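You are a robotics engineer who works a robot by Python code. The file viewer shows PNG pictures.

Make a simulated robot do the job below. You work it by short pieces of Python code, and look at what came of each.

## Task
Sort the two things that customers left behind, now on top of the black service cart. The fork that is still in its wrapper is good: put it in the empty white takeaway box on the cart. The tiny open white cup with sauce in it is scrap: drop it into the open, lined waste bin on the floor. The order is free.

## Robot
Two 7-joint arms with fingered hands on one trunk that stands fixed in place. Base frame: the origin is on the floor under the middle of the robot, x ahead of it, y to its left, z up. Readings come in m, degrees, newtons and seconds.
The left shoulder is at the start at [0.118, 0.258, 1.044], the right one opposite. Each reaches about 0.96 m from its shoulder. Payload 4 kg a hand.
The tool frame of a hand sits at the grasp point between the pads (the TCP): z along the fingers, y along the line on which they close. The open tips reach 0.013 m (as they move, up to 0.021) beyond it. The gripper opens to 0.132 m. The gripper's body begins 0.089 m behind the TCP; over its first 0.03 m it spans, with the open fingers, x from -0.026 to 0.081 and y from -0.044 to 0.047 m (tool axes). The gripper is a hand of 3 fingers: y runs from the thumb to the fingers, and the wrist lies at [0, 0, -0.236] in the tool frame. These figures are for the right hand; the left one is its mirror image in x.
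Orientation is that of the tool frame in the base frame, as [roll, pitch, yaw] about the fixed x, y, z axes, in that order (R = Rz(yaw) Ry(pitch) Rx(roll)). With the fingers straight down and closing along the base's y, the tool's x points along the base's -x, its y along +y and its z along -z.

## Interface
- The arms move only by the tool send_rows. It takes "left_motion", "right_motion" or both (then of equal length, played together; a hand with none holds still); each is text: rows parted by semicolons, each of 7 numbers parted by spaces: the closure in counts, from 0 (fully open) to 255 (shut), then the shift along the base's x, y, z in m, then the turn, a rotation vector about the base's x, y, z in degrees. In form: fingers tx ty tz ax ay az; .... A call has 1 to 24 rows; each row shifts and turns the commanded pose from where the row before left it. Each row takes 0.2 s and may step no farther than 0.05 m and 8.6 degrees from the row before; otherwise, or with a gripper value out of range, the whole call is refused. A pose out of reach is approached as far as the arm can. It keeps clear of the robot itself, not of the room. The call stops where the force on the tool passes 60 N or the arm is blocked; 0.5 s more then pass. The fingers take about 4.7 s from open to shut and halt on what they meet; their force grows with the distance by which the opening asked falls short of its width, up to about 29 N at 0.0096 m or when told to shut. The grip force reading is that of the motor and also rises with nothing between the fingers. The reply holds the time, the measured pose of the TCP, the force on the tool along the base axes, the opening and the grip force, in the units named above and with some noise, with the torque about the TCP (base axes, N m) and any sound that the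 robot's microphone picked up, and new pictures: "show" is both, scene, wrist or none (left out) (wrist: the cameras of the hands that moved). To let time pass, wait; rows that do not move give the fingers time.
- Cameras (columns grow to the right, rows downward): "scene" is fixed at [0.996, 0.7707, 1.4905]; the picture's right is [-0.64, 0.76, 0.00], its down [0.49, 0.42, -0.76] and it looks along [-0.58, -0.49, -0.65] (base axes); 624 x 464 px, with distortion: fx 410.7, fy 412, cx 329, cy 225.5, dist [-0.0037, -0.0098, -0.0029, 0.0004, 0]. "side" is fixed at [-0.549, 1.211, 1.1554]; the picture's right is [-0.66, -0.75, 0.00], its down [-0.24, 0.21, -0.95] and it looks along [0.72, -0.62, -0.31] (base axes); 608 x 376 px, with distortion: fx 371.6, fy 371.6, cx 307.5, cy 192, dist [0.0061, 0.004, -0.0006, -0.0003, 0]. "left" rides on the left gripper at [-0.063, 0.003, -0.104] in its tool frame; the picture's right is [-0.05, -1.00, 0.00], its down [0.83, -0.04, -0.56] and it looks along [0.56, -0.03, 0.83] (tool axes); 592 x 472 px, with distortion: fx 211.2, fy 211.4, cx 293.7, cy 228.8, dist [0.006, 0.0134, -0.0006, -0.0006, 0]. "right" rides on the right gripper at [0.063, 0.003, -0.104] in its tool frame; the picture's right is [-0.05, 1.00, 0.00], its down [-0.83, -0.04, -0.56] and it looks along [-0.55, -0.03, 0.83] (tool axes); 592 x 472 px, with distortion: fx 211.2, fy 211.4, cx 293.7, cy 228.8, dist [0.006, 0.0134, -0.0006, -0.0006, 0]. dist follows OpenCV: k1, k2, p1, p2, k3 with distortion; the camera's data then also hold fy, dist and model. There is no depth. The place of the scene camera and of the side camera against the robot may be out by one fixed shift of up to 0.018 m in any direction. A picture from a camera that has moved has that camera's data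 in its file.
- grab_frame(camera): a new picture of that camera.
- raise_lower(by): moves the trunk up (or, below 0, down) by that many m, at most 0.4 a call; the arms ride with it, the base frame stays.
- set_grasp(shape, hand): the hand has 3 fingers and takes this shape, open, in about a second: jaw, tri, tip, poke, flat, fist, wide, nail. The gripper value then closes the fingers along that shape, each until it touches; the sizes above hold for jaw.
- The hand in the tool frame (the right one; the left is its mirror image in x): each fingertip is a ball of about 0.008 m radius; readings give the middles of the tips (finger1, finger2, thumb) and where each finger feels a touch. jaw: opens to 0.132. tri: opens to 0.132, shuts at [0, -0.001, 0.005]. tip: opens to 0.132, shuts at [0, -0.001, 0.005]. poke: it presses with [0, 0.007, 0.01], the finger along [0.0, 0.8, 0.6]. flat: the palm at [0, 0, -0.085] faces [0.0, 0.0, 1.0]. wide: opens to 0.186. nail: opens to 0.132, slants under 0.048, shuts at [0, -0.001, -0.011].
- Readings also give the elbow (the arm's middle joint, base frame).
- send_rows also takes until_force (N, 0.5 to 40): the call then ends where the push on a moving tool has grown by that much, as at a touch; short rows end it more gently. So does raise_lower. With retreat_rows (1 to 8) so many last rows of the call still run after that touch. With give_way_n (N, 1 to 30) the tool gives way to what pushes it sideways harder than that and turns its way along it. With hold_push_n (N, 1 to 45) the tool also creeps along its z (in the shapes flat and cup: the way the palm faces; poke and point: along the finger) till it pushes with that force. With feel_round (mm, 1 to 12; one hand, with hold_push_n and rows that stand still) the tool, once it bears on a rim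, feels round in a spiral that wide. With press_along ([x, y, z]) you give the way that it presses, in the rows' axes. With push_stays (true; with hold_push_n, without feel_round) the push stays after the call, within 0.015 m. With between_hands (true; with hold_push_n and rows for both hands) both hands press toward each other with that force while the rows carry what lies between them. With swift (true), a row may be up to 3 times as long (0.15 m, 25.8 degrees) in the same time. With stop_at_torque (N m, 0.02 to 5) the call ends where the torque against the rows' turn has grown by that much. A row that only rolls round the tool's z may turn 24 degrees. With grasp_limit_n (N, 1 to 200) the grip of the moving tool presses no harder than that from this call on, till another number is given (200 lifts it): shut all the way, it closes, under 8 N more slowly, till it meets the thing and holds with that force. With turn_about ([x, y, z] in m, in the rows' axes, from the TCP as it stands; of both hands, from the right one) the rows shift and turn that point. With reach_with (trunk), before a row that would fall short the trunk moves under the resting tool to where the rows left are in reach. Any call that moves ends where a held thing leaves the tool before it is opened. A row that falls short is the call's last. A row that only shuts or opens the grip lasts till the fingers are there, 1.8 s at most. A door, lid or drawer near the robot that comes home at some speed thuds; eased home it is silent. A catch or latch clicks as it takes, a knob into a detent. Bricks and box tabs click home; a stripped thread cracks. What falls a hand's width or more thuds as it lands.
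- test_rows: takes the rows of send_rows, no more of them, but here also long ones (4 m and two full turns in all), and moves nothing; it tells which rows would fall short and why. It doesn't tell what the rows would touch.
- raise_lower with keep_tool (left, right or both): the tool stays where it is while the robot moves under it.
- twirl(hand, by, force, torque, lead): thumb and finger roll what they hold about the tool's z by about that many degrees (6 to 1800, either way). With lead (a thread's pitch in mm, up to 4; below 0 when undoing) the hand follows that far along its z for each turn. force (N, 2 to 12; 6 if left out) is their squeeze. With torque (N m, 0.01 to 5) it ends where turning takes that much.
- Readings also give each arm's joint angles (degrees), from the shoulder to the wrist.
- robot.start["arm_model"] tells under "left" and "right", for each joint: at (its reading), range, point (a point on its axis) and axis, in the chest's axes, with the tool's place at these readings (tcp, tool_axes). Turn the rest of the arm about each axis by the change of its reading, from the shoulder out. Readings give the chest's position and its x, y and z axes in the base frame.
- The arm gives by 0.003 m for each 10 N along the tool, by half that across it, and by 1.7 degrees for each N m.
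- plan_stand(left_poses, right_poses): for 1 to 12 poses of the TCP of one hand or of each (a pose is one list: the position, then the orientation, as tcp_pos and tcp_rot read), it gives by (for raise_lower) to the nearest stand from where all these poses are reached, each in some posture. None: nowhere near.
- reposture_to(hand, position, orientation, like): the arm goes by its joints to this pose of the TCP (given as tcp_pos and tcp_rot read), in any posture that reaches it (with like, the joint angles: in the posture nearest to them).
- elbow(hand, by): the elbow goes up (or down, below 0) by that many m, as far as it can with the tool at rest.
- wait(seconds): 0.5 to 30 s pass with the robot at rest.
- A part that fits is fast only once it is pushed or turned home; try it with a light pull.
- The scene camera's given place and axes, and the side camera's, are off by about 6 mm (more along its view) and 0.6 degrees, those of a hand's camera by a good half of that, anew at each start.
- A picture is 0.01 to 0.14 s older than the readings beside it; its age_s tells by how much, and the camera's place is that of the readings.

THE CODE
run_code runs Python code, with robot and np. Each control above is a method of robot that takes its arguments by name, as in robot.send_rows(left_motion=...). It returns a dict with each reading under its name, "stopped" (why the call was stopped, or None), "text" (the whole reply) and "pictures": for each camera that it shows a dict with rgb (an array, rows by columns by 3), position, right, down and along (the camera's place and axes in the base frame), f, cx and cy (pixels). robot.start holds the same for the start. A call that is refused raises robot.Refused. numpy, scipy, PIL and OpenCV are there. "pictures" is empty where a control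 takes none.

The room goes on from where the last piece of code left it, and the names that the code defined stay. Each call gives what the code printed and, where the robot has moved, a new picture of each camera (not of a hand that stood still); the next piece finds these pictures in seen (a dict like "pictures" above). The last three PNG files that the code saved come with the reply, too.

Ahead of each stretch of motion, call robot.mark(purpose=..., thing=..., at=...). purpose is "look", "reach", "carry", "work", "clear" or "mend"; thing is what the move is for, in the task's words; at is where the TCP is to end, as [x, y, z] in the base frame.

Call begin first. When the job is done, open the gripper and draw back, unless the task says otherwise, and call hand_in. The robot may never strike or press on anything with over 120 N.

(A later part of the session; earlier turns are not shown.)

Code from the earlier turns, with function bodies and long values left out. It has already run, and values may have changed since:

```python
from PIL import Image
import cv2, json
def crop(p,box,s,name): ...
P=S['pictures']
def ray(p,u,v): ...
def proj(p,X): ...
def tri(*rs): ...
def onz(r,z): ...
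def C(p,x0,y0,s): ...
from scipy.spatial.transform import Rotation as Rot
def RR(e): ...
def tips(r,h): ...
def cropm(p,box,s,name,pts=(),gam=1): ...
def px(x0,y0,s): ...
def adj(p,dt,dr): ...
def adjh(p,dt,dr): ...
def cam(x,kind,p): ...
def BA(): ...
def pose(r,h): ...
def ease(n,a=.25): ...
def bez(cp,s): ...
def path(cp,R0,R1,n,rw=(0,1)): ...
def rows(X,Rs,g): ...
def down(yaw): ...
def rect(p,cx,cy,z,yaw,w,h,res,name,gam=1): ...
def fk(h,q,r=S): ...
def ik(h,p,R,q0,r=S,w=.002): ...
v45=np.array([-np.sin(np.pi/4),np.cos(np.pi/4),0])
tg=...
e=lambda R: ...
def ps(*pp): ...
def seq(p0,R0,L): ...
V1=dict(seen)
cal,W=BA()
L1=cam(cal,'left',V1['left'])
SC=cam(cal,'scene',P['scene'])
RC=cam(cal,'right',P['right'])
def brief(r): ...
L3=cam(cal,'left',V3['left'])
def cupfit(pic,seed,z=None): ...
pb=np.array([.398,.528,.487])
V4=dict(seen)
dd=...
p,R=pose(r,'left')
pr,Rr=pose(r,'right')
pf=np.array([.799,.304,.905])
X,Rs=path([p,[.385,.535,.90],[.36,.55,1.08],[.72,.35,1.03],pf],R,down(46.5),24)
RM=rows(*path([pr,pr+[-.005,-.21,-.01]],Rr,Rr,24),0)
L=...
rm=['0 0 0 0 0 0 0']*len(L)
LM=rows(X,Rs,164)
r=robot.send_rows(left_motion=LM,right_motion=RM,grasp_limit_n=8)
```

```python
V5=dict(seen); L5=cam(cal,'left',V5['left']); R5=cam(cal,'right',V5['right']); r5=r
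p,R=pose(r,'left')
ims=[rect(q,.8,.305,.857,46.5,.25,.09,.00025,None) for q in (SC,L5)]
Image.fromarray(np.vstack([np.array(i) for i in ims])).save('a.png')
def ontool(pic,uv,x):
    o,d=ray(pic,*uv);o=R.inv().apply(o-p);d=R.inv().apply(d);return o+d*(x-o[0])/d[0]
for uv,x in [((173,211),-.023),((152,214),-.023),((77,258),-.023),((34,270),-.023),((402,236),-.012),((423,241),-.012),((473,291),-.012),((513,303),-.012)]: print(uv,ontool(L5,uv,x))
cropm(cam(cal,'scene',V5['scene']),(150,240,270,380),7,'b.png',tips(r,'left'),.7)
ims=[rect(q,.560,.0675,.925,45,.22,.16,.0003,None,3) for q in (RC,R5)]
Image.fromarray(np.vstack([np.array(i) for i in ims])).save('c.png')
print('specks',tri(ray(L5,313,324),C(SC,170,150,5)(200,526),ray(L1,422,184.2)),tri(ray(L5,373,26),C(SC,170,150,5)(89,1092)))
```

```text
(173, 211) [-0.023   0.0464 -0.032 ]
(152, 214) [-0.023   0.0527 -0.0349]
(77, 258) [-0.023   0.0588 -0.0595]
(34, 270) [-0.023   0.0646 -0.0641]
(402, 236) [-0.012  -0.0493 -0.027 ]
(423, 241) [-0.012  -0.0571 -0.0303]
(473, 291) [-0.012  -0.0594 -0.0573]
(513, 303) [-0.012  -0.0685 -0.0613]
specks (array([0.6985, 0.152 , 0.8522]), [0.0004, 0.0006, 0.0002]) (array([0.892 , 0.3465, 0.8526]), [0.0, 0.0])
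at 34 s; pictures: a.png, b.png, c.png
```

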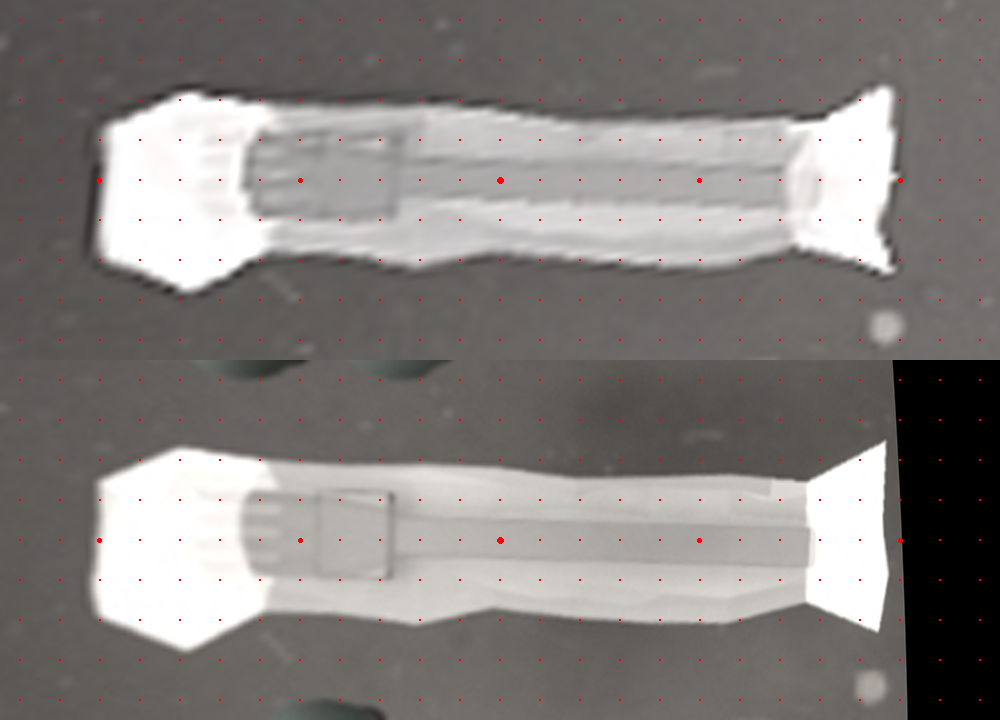

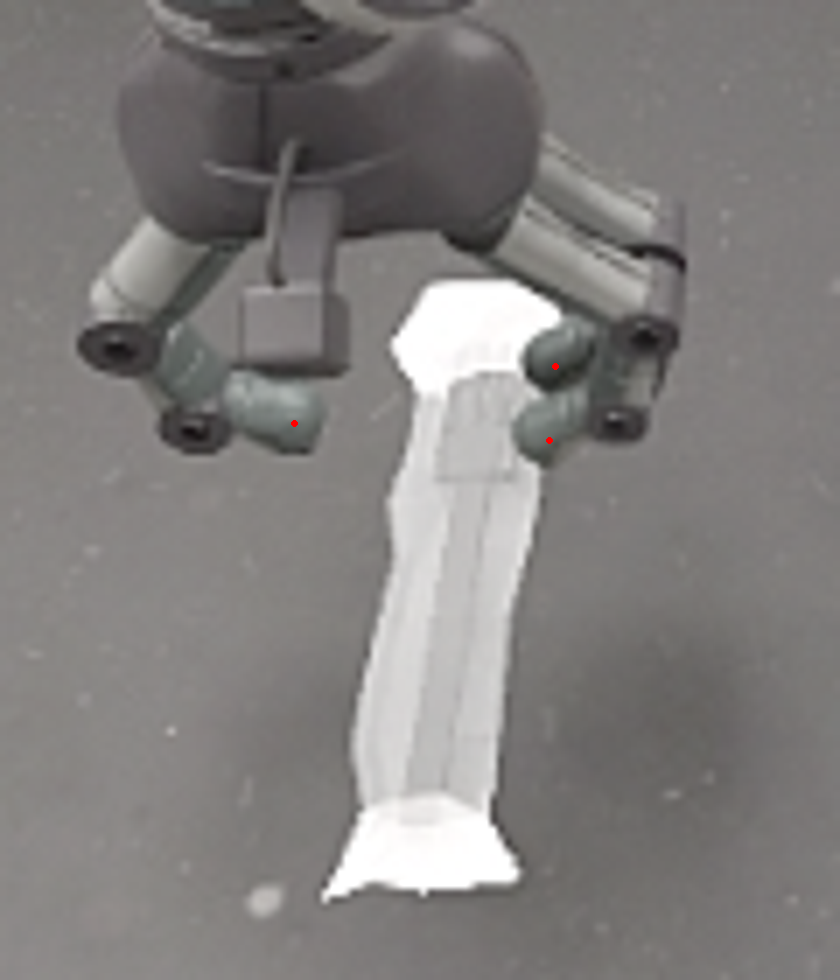

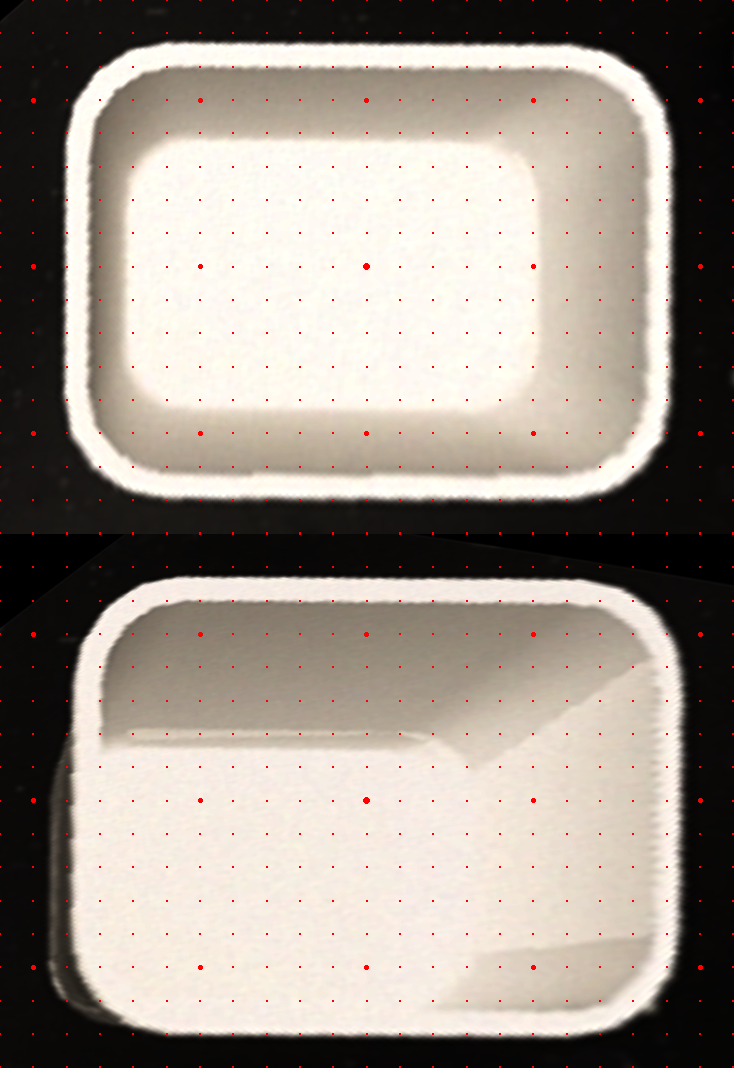

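```python
p,R=pose(r,'left'); tgt=np.array([.801,.307,.856])
robot.mark(purpose='reach',thing='fork in its wrapper',at=[.801,.307,.850])
r=robot.send_rows(left_motion=rows(*path([p,tgt+[0,0,.02],tgt],R,down(45.7),6),164),show='wrist'); brief(r)
p,R=pose(r,'left'); Lx=cam(cal,'left',r['pictures']['left'])
rect(Lx,p[0],p[1],.857,45.7,.25,.09,.00025,'a.png')
if not r['stopped'] and abs(r['left_wrist_force'][2])<2 and 'left_touch' not in r and abs((p-tgt)@v45)<.003:
    r=robot.send_rows(left_motion='; '.join(['164 0 0 -0.0015 0 0 0']*8),until_force=2); brief(r)
```

```text
clock: 35.4
left_tcp_pos: [0.8008, 0.3091, 0.8554]
left_tcp_rot: [179.7, -0.2, -134.1]
left_wrist_force: [0.3, 0.3, -0.6]
left_torque: [-0.01, 0.01, 0.04]
left_width: 0.0488
left_grip_force: 0.1
left_shape: nail
left_fingertips: [[-0.0121, 0.0323, -0.0112], [0.0125, 0.0317, -0.0107], [0.0004, -0.0324, -0.0107]]
left_joint angles: [111.7, 27.6, -83.9, 35.0, -94.7, 96.1, -36.8]
left_elbow: [0.4309, 0.3885, 1.0601]
left joints allow a turn about the tool's z of: [130.0, -210.0]
clock: 37.4
left_tcp_pos: [0.8012, 0.3076, 0.8474]
left_tcp_rot: [179.8, -0.2, -134.1]
left_wrist_force: [0.0, 0.0, 0.1]
left_torque: [0.02, -0.02, 0.01]
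left_width: 0.0488
left_grip_force: 0.0
left_shape: nail
left_fingertips: [[-0.0121, 0.0323, -0.0112], [0.0125, 0.0317, -0.0107], [-0.0003, -0.0325, -0.0123]]
left_joint angles: [111.0, 28.0, -83.9, 35.6, -94.7, 95.4, -36.5]
left_elbow: [0.4355, 0.3905, 1.0577]
left joints allow a turn about the tool's z of: [130.0, -210.0]
stopped in row 7 (left hand): the force on the tool changed by as much as was asked; the commanded pose now lies on the row's line, as far along as the tool got
at 37 s; pictures: scene, left, side, a.png
```

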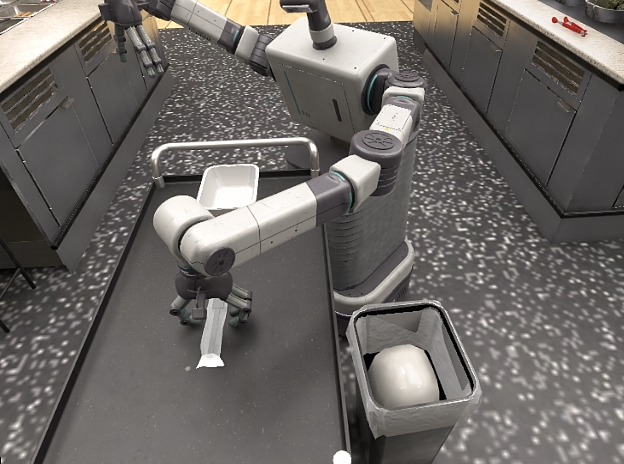

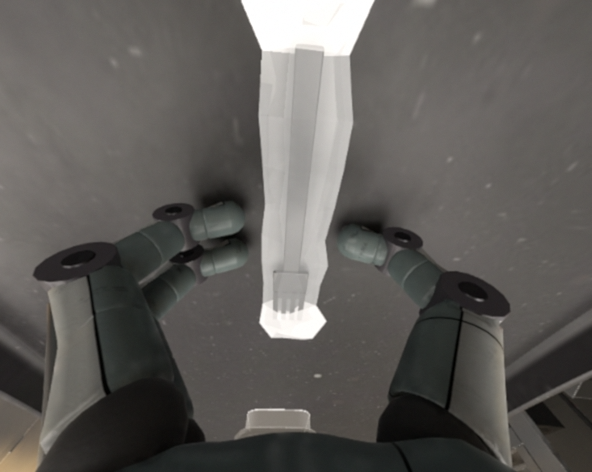

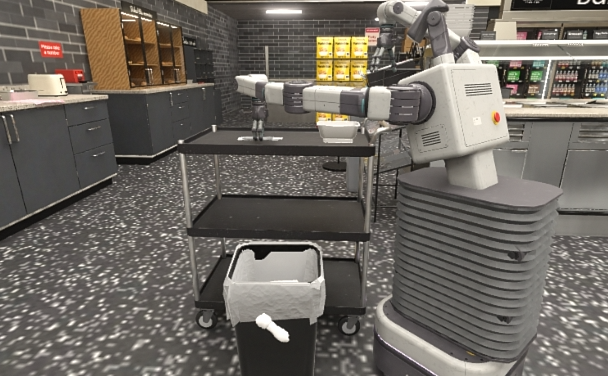

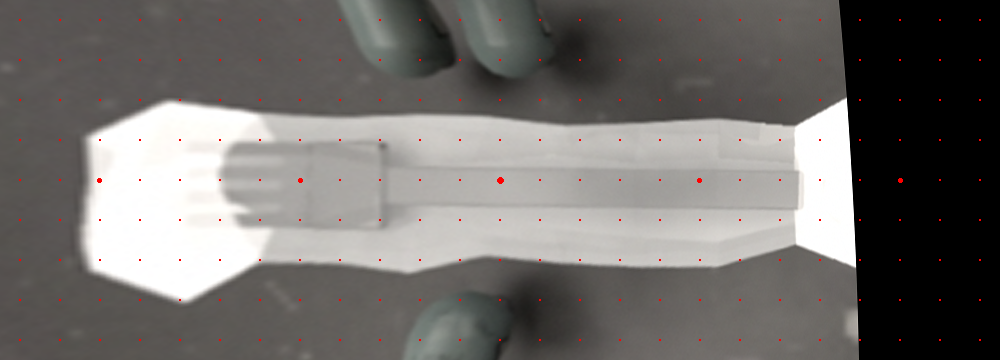

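```python
r=robot.send_rows(left_motion='; '.join('%d 0 0 0 0 0 0'%g for g in (182,192,200)),grasp_limit_n=5,show='wrist'); brief(r)
cropm(cam(cal,'left',r['pictures']['left']),(190,160,410,350),5,'a.png',[*tips(r,'left')])
```

```text
clock: 38.7
left_tcp_pos: [0.8016, 0.3079, 0.847]
left_tcp_rot: [179.8, -0.2, -134.1]
left_wrist_force: [-0.1, 0.7, 0.6]
left_mean force: [-0.25, 0.11, 0.08]
left_torque: [0.02, -0.01, -0.02]
left_width: 0.0344
left_grip_force: 4.6
left_shape: nail
left_fingertips: [[-0.0124, 0.0248, -0.0114], [0.0118, 0.0251, -0.011], [-0.0004, -0.0251, -0.0115]]
left_joint angles: [111.0, 27.8, -83.9, 35.4, -94.8, 95.3, -36.6]
left_elbow: [0.4304, 0.3903, 1.0574]
left joints allow a turn about the tool's z of: [130.0, -210.0]
at 39 s; pictures: scene, left, side, a.png
```

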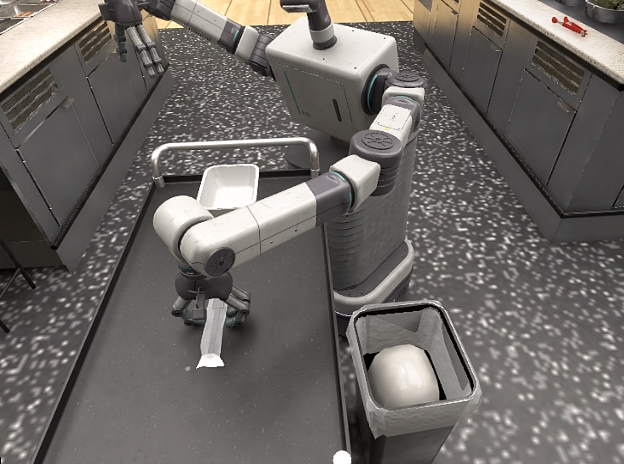

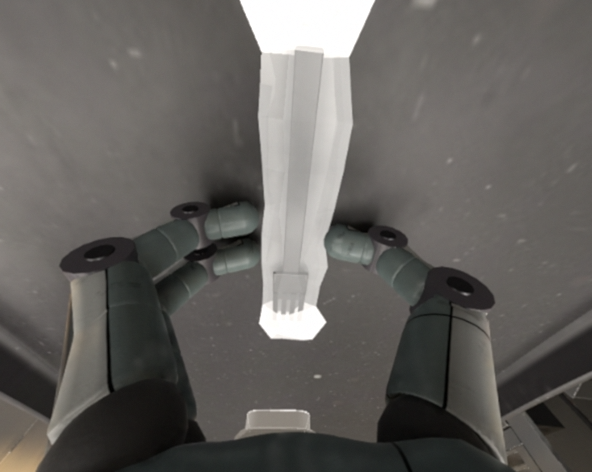

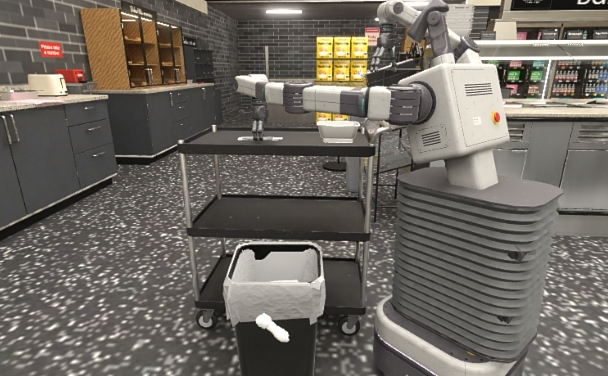

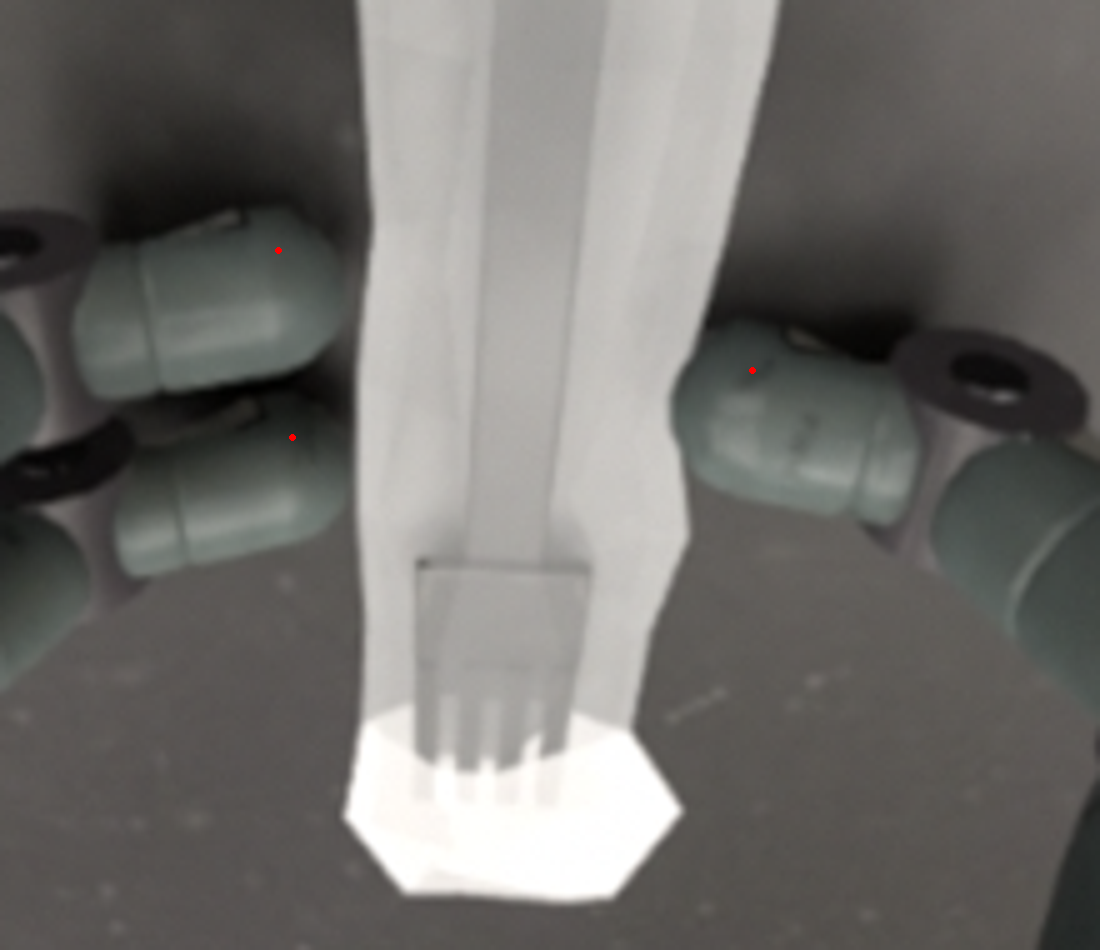

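```python
pg,Rg=pose(r,'left'); Vg=r['pictures']['left']
robot.mark(purpose='carry',thing='fork in its wrapper',at=[.585,.092,.905])
r=robot.send_rows(left_motion=rows(*path([pg,pg+[0,0,.03],pg+[-.005,-.005,.045]],Rg,Rg,6),200),show='wrist'); brief(r)
```

```text
clock: 40.3
left_tcp_pos: [0.7957, 0.3015, 0.895]
left_tcp_rot: [179.8, -0.2, -134.1]
left_wrist_force: [0.6, 0.2, -0.3]
left_torque: [0.02, 0.0, -0.01]
left_width: 0.0279
left_grip_force: 0.1
left_shape: nail
left_fingertips: [[-0.0117, 0.0213, -0.0108], [0.0117, 0.0213, -0.0108], [0.0001, -0.0231, -0.0113]]
left_joint angles: [114.7, 27.6, -83.5, 35.9, -94.5, 99.3, -35.8]
left_elbow: [0.4316, 0.3863, 1.0767]
left joints allow a turn about the tool's z of: [130.0, -210.0]
at 40 s; pictures: scene, left, side
```

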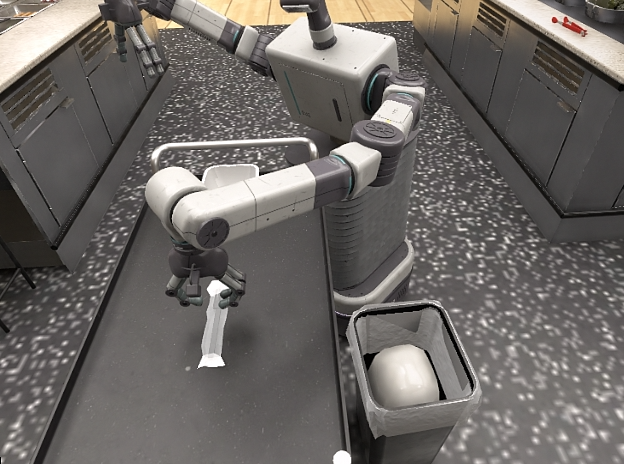

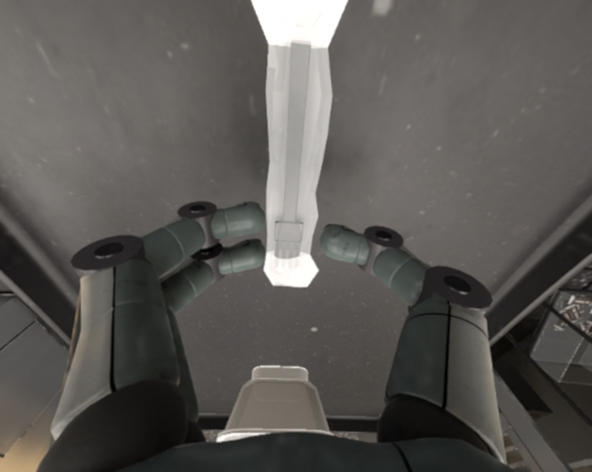

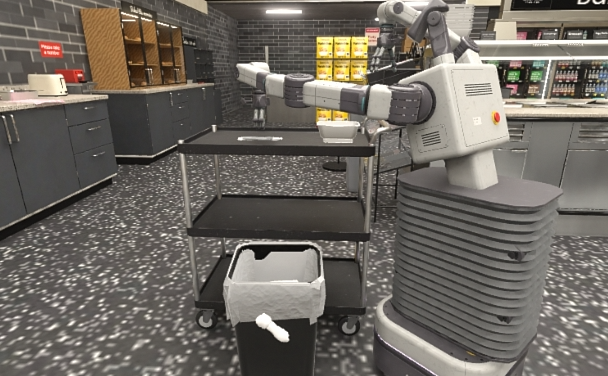

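```python
V6=dict(seen); L6=cam(cal,'left',V6['left']); LG=cam(cal,'left',Vg)
ims=[rect(q,.8,.305,.857,46.5,.25,.075,.00022,None,2) for q in (L5,LG,L6)]
Image.fromarray(np.vstack([np.array(i) for i in ims])).save('a.png')
ims=[rect(q,.8,.305,.857,46.5,.25,.075,.00022,None,1.5) for q in (SC,cam(cal,'scene',V6['scene']),L3)]
Image.fromarray(np.vstack([np.array(i) for i in ims])).save('b.png')
av=dict(P['side']); av['rgb']=np.mean([P['side']['rgb'],V1['side']['rgb'],V4['side']['rgb'],V5['side']['rgb']],0)
cropm(av,(232,128,290,148),20,'c.png')
```

```text
at 40 s; pictures: a.png, b.png, c.png
```

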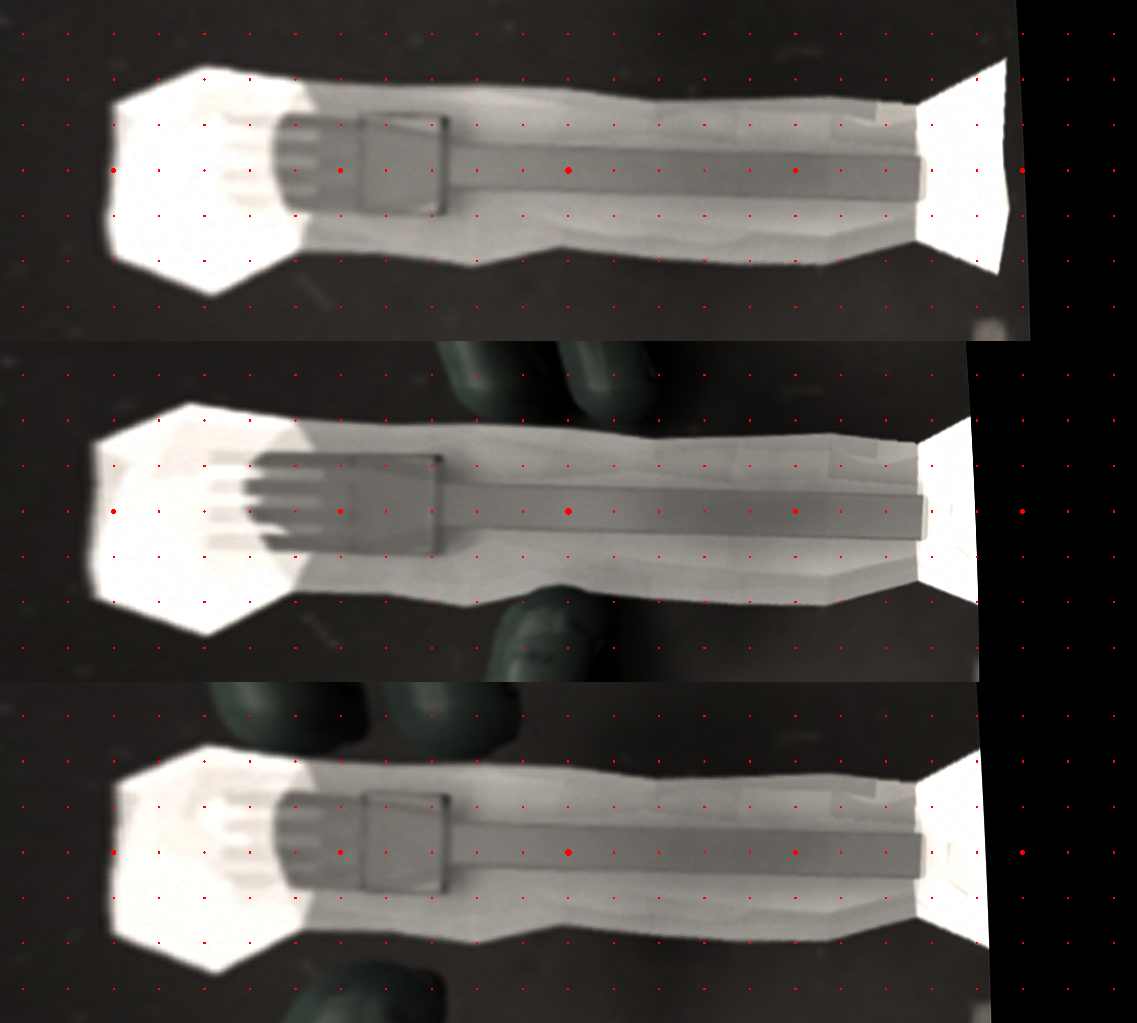

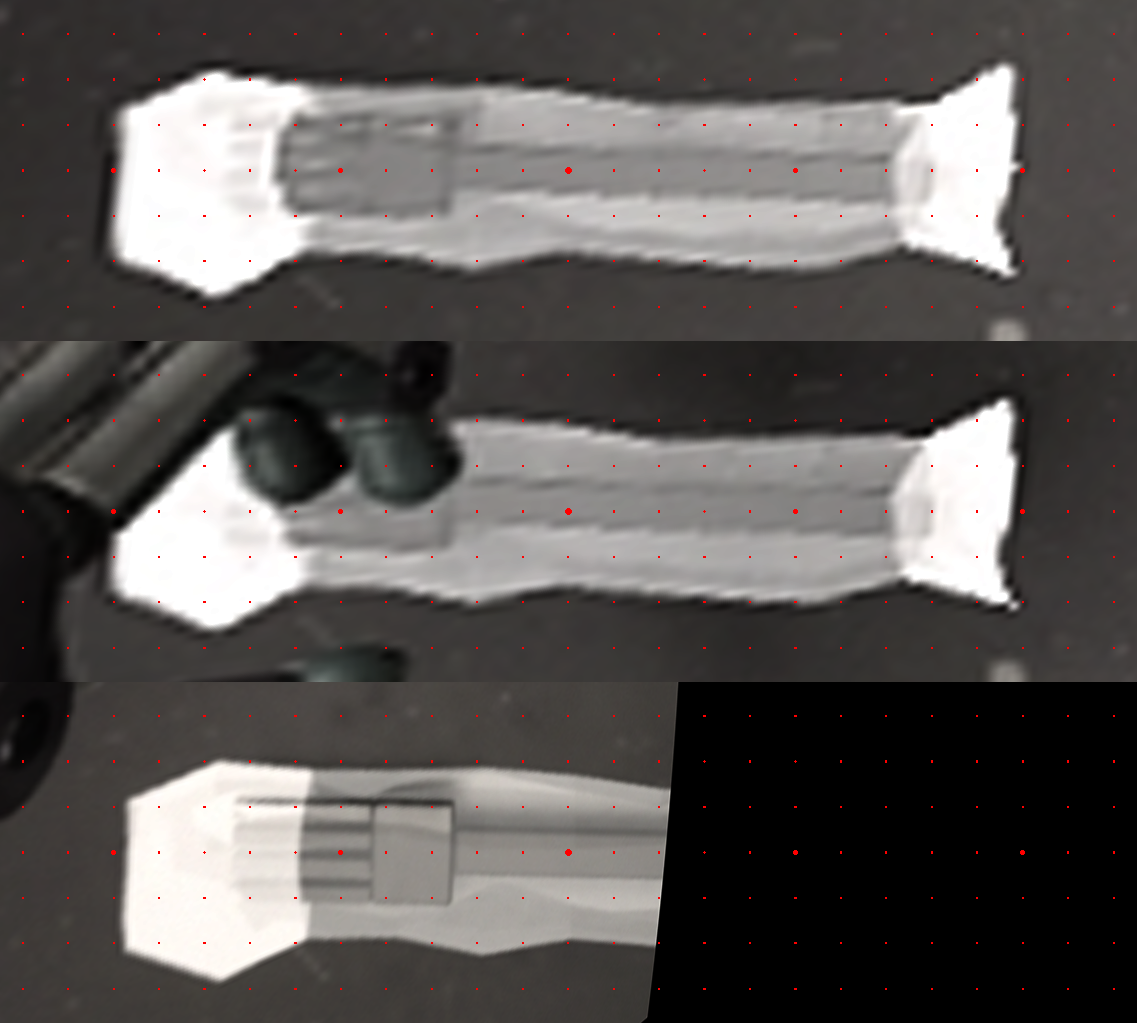

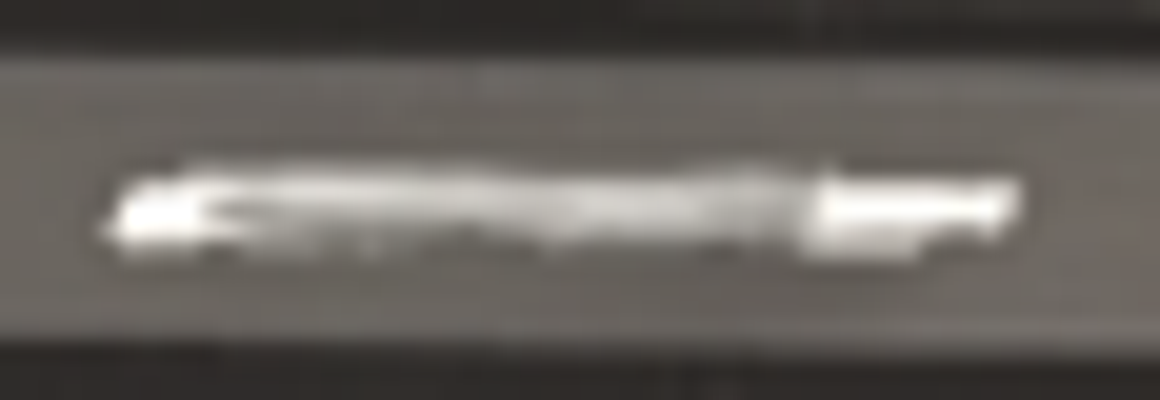

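```python
p,R=pose(r,'left'); tgt=np.array([.801,.3075,.851])
robot.mark(purpose='mend',thing='fork in its wrapper',at=[.801,.3075,.846])
r=robot.send_rows(left_motion=rows(*path([p,tgt+[0,0,.02],tgt],R,R,7),166)); brief(r)
p,R=pose(r,'left')
if not r['stopped'] and abs(r['left_wrist_force'][2])<3 and abs((p-tgt)@v45)<.003:
    r=robot.send_rows(left_motion='; '.join(['166 0 0 0 0 0 0']*3),hold_push_n=3); brief(r)
    r=robot.send_rows(left_motion='255 0 0 0 0 0 0; 255 0 0 0 0 0 0',hold_push_n=3,grasp_limit_n=5,show='wrist'); brief(r)
    cropm(cam(cal,'left',r['pictures']['left']),(190,160,410,350),5,'a.png',[*tips(r,'left')])
```

```text
clock: 42.0
left_tcp_pos: [0.8019, 0.3081, 0.848]
left_tcp_rot: [179.7, -0.2, -134.1]
left_wrist_force: [0.0, 0.8, 0.5]
left_torque: [0.01, 0.01, 0.03]
left_width: 0.0475
left_grip_force: 0.1
left_shape: nail
left_fingertips: [[-0.0117, 0.0308, -0.0109], [0.0125, 0.0313, -0.011], [-0.0003, -0.0314, -0.0114]]
left_joint angles: [111.0, 27.7, -83.8, 35.2, -94.9, 95.4, -36.6]
left_elbow: [0.4336, 0.3878, 1.0586]
left joints allow a turn about the tool's z of: [130.0, -210.0]
clock: 43.0
left_tcp_pos: [0.8015, 0.3077, 0.8474]
left_tcp_rot: [179.8, -0.2, -134.1]
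left_wrist_force: [-0.1, -0.3, 1.8]
left_mean force: [-0.06, 0.28, 1.76]
left_torque: [0.04, 0.03, 0.01]
left_width: 0.0476
left_grip_force: 0.0
left_shape: nail
left_fingertips: [[-0.0117, 0.0308, -0.0109], [0.0125, 0.0313, -0.011], [-0.0003, -0.032, -0.012]]
left_touch: [[-0.0122, 0.0271, -0.0024], [0.0103, 0.0271, -0.002], -]
left_joint angles: [110.9, 27.6, -83.8, 35.0, -94.9, 95.3, -36.8]
left_elbow: [0.4335, 0.3874, 1.0578]
left joints allow a turn about the tool's z of: [130.0, -210.0]
clock: 44.8
left_tcp_pos: [0.8018, 0.3066, 0.8473]
left_tcp_rot: [179.8, -0.2, -134.1]
left_wrist_force: [-0.1, -0.2, 1.9]
left_mean force: [-0.04, 0.24, 2.65]
left_torque: [-0.04, -0.02, 0.01]
left_width: 0.026
left_grip_force: 4.9
left_shape: nail
left_fingertips: [[-0.0115, 0.0192, -0.0119], [0.0124, 0.0184, -0.0114], [0.0003, -0.0239, -0.0121]]
left_touch: [[-0.012, 0.0138, -0.0097], [0.0107, 0.0151, -0.0085], [0.0002, -0.0179, -0.0106]]
left_joint angles: [110.9, 27.7, -83.8, 35.3, -94.8, 95.3, -36.6]
left_elbow: [0.4335, 0.3874, 1.0578]
left joints allow a turn about the tool's z of: [130.0, -210.0]
at 45 s; pictures: scene, left, side, a.png
```

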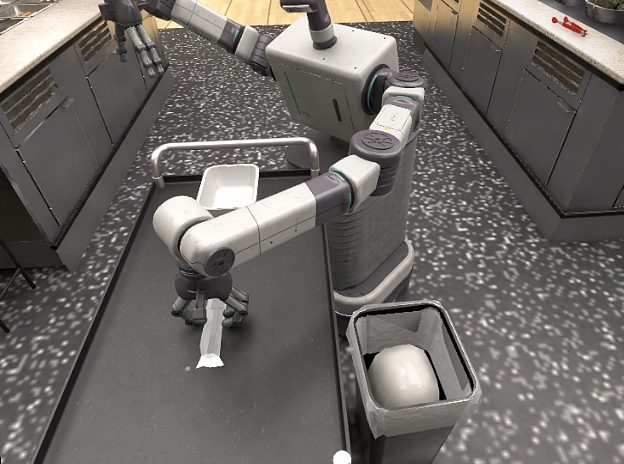

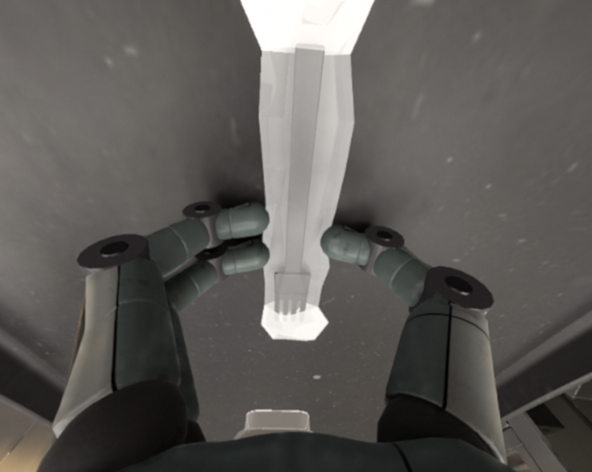

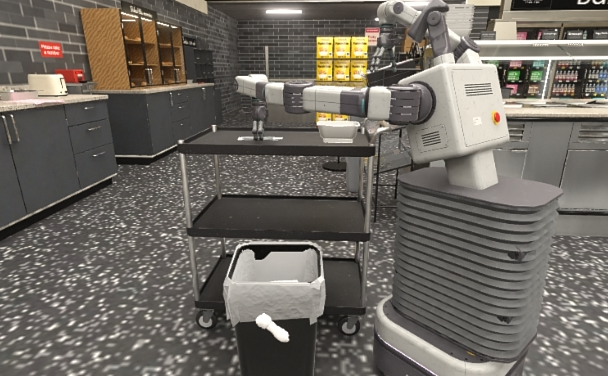

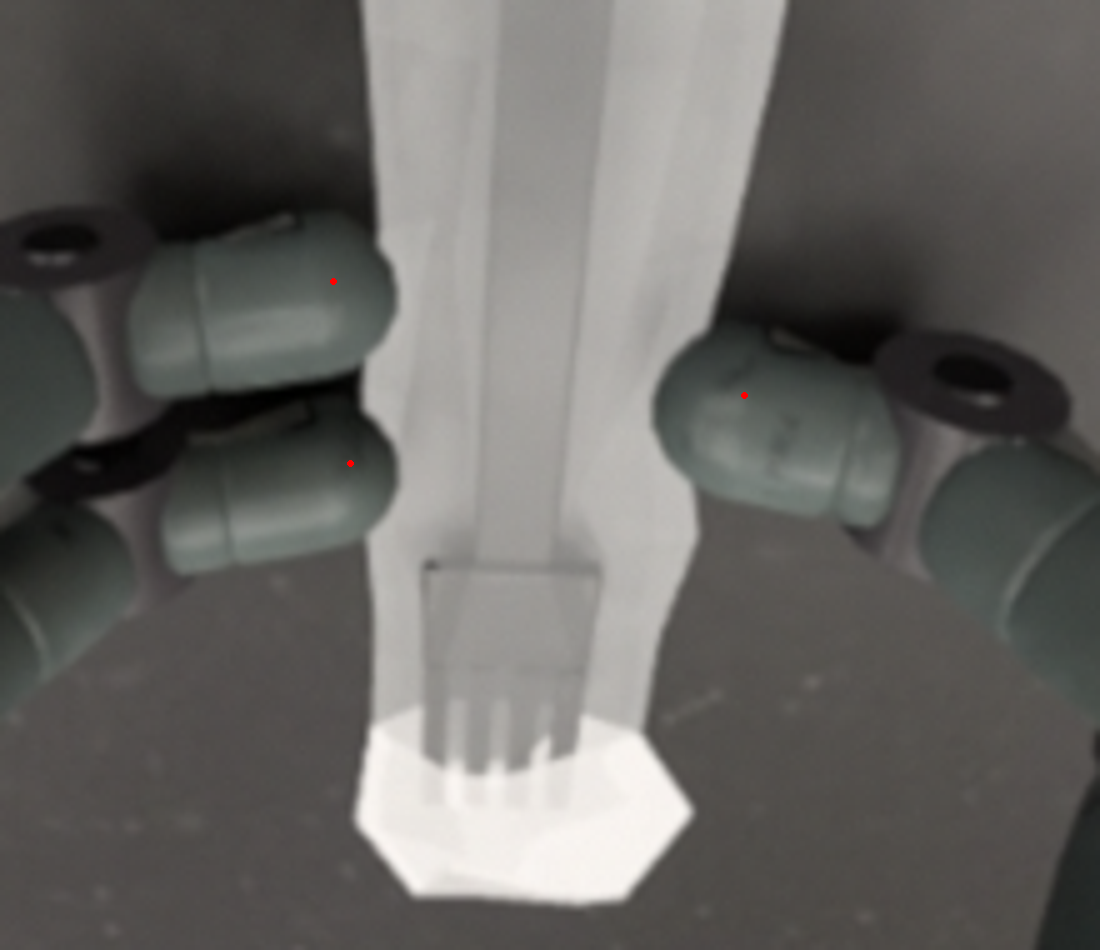

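```python
pg,Rg=pose(r,'left'); Vg=r['pictures']['left']
robot.mark(purpose='carry',thing='fork in its wrapper',at=[.585,.092,.905])
r=robot.send_rows(left_motion='; '.join('255 0 0 %.3f 0 0 0'%z for z in (.004,.007,.008,.008,.008)),show='wrist'); brief(r)
```

```text
clock: 46.4
left_tcp_pos: [0.8019, 0.3082, 0.8811]
left_tcp_rot: [179.8, -0.2, -134.1]
left_wrist_force: [-1.2, -1.0, -0.2]
left_torque: [0.02, -0.02, -0.01]
left_width: 0.026
left_grip_force: 4.9
left_shape: nail
left_fingertips: [[-0.0115, 0.0192, -0.0119], [0.0124, 0.0184, -0.0114], [0.0003, -0.0239, -0.0121]]
left_touch: [[-0.0122, 0.0133, -0.011], [0.0123, 0.0141, -0.011], [0.0, -0.0174, -0.0113]]
left_joint angles: [113.8, 26.8, -83.6, 33.3, -94.9, 98.1, -37.6]
left_elbow: [0.4351, 0.3822, 1.0748]
left joints allow a turn about the tool's z of: [130.0, -210.0]
at 46 s; pictures: scene, left, side
```

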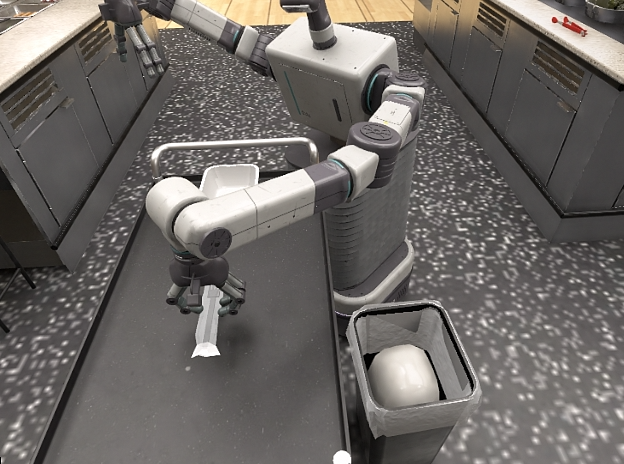

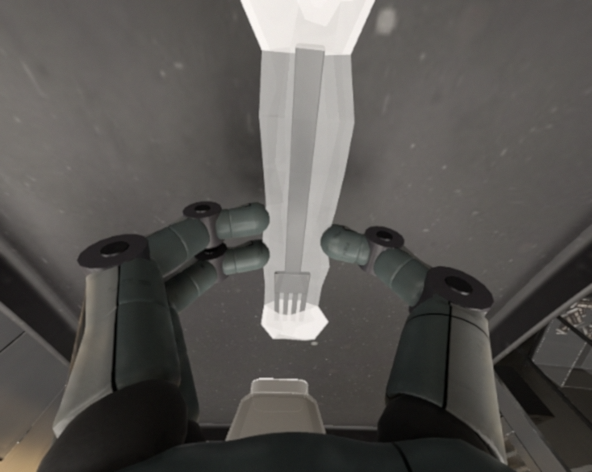

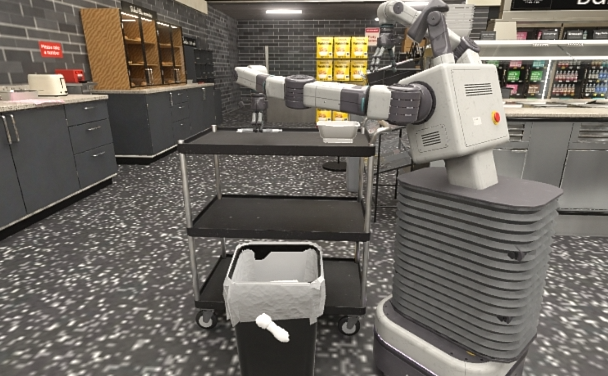

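```python
u45=np.array([1,1,0])/2**.5; bc=np.array([.5607,.0675,0]); ez=np.array([0,0,1.])
def B(X): X=np.atleast_2d(X)-bc; return np.c_[X@u45,X@v45,X[:,2]]
sc=C(SC,170,150,5); rc=C(RC,260,20,5)
for z in (.86,.87,.88): print(z,B(onz(sc(320,184),z)),B(onz(rc(245,345),z)))
for z in (.92,.925,.93): print('rim',z,B(onz(sc(280,297),z))[0,0],B(onz(rc(610,768),z))[0,0],B(onz(ray(L1,365,299),z))[0,0],B(onz(ray(L5,278,421),z))[0,0])
FP=np.array([[.103,-.002,-.004],[0,-.002,-.004],[-.095,-.002,-.004]])  # underside of the fork in the tool frame
tilt=20; Rb=Rot.from_rotvec(-v45*np.radians(tilt))*down(45)
low=bc+u45*-.063+ez*.877; pB=low-Rb.apply(FP[0]); print('tcp',pB,B(pB+Rb.apply(FP)),'underside at rim',.877+(.084+.063)*np.tan(np.radians(tilt)))
p,R=pose(r,'left'); pA=pB+ez*.035+u45*.008
X,Rs=path([p,p+ez*.09-u45*.03,pA+ez*.06+u45*.06,pA],R,Rb,14,rw=(.25,1))
for x,q in zip(X,Rs): print(B(x+q.apply(FP))[:,[0,2]].ravel())
LM=rows(X,Rs,255); print(robot.test_rows(left_motion=LM+'; 255 -0.006 -0.006 -0.04 0 0 0; 160 0 0 0.14 0 0 0')['text'])
```

```text
0.86 [[-0.0889 -0.0079  0.86  ]] [[-0.0711  0.005   0.86  ]]
0.87 [[-0.0743 -0.0049  0.87  ]] [[-0.0716  0.0047  0.87  ]]
0.88 [[-0.0596 -0.0019  0.88  ]] [[-0.0721  0.0044  0.88  ]]
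rim 0.92 0.08560085275271204 0.09402489716873355 0.0807898370665575 0.06161233818514685
rim 0.925 0.09216550819571696 0.09128187568741326 0.08727775563476231 0.08068167788066306
rim 0.93 0.09873016363872182 0.08853885420609307 0.0937656742029671 0.09975101757617927
tcp [0.5841 0.0938 0.9085] [[-0.063   0.      0.877 ]
 [ 0.0338  0.      0.9122]
 [ 0.1231  0.      0.9447]] underside at rim 0.9305036244371317
[0.2378 0.8855 0.3408 0.8851 0.4358 0.8848]
[0.2355 0.8916 0.3384 0.8912 0.4334 0.8909]
[0.2263 0.9074 0.3293 0.907  0.4243 0.9067]
[0.2083 0.9265 0.3113 0.9262 0.4063 0.9258]
[0.1843 0.9433 0.2872 0.9429 0.3822 0.9426]
[0.1577 0.9525 0.2606 0.9558 0.3556 0.9589]
[0.1299 0.9579 0.2327 0.9655 0.3274 0.9724]
[0.1015 0.9605 0.2039 0.9723 0.2982 0.9831]
[0.0728 0.9605 0.1746 0.9765 0.2684 0.9912]
[0.044  0.9578 0.145  0.9779 0.2382 0.9965]
[0.0153 0.9521 0.1154 0.9763 0.2078 0.9986]
[-0.0125  0.9425  0.0865  0.9708  0.1778  0.9969]
[-0.0361  0.9295  0.0618  0.9614  0.1522  0.9909]
[-0.0505  0.9172  0.0466  0.9515  0.1361  0.9832]
[-0.055   0.912   0.0418  0.9472  0.1311  0.9797]
every row is in reach
left fingertips at the last pose, as now bent (base frame): [[0.575, 0.112, 1.058], [0.559, 0.096, 1.049], [0.598, 0.073, 1.055]]
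at 46 s; pictures: scene, side
```

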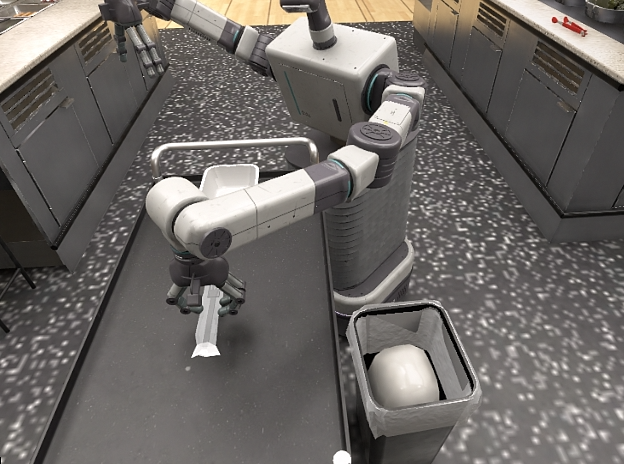

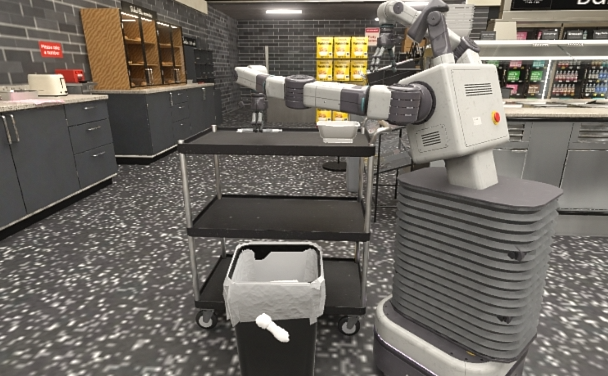

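```python
robot.mark(purpose='carry',thing='fork in its wrapper',at=list(map(float,pB)))
r=robot.send_rows(left_motion=LM,show='both'); brief(r)
p,R=pose(r,'left'); print(B(p+R.apply(FP)))
g=robot.grab_frame(camera='right')['pictures']['right']
cropm(cam(cal,'right',g),(400,0,592,220),4,'a.png',p+R.apply(FP),2)
g=robot.grab_frame(camera='side')['pictures']['side']
cropm(cam(cal,'side',g),(295,85,385,155),10,'b.png',p+R.apply(FP))
rect(cam(cal,'left',r['pictures']['left']),bc[0],bc[1],.926,45,.26,.18,.0003,'c.png',2)
```

```text
clock: 50.2
left_tcp_pos: [0.5911, 0.1007, 0.9441]
left_tcp_rot: [-179.7, 20.3, -134.6]
left_wrist_force: [-0.1, -0.2, 0.5]
left_torque: [0.03, -0.03, -0.01]
left_width: 0.0256
left_grip_force: 5.4
left_shape: nail
left_fingertips: [[-0.0115, 0.0192, -0.0119], [0.0124, 0.0184, -0.0114], [0.0003, -0.0239, -0.0121]]
left_touch: [[-0.0103, 0.0137, -0.0115], [0.0113, 0.0133, -0.0113], [0.0003, -0.0172, -0.0117]]
left_joint angles: [127.4, 29.7, -90.8, 96.3, -92.8, 103.3, 19.4]
left_elbow: [0.4126, 0.4004, 1.1409]
left joints allow a turn about the tool's z of: [190.0, -150.0]
[[-0.053  -0.0007  0.9121]
 [ 0.0436 -0.      0.9479]
 [ 0.1327  0.0006  0.9808]]
at 50 s; pictures: scene, left, side, a.png, b.png, c.png
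```

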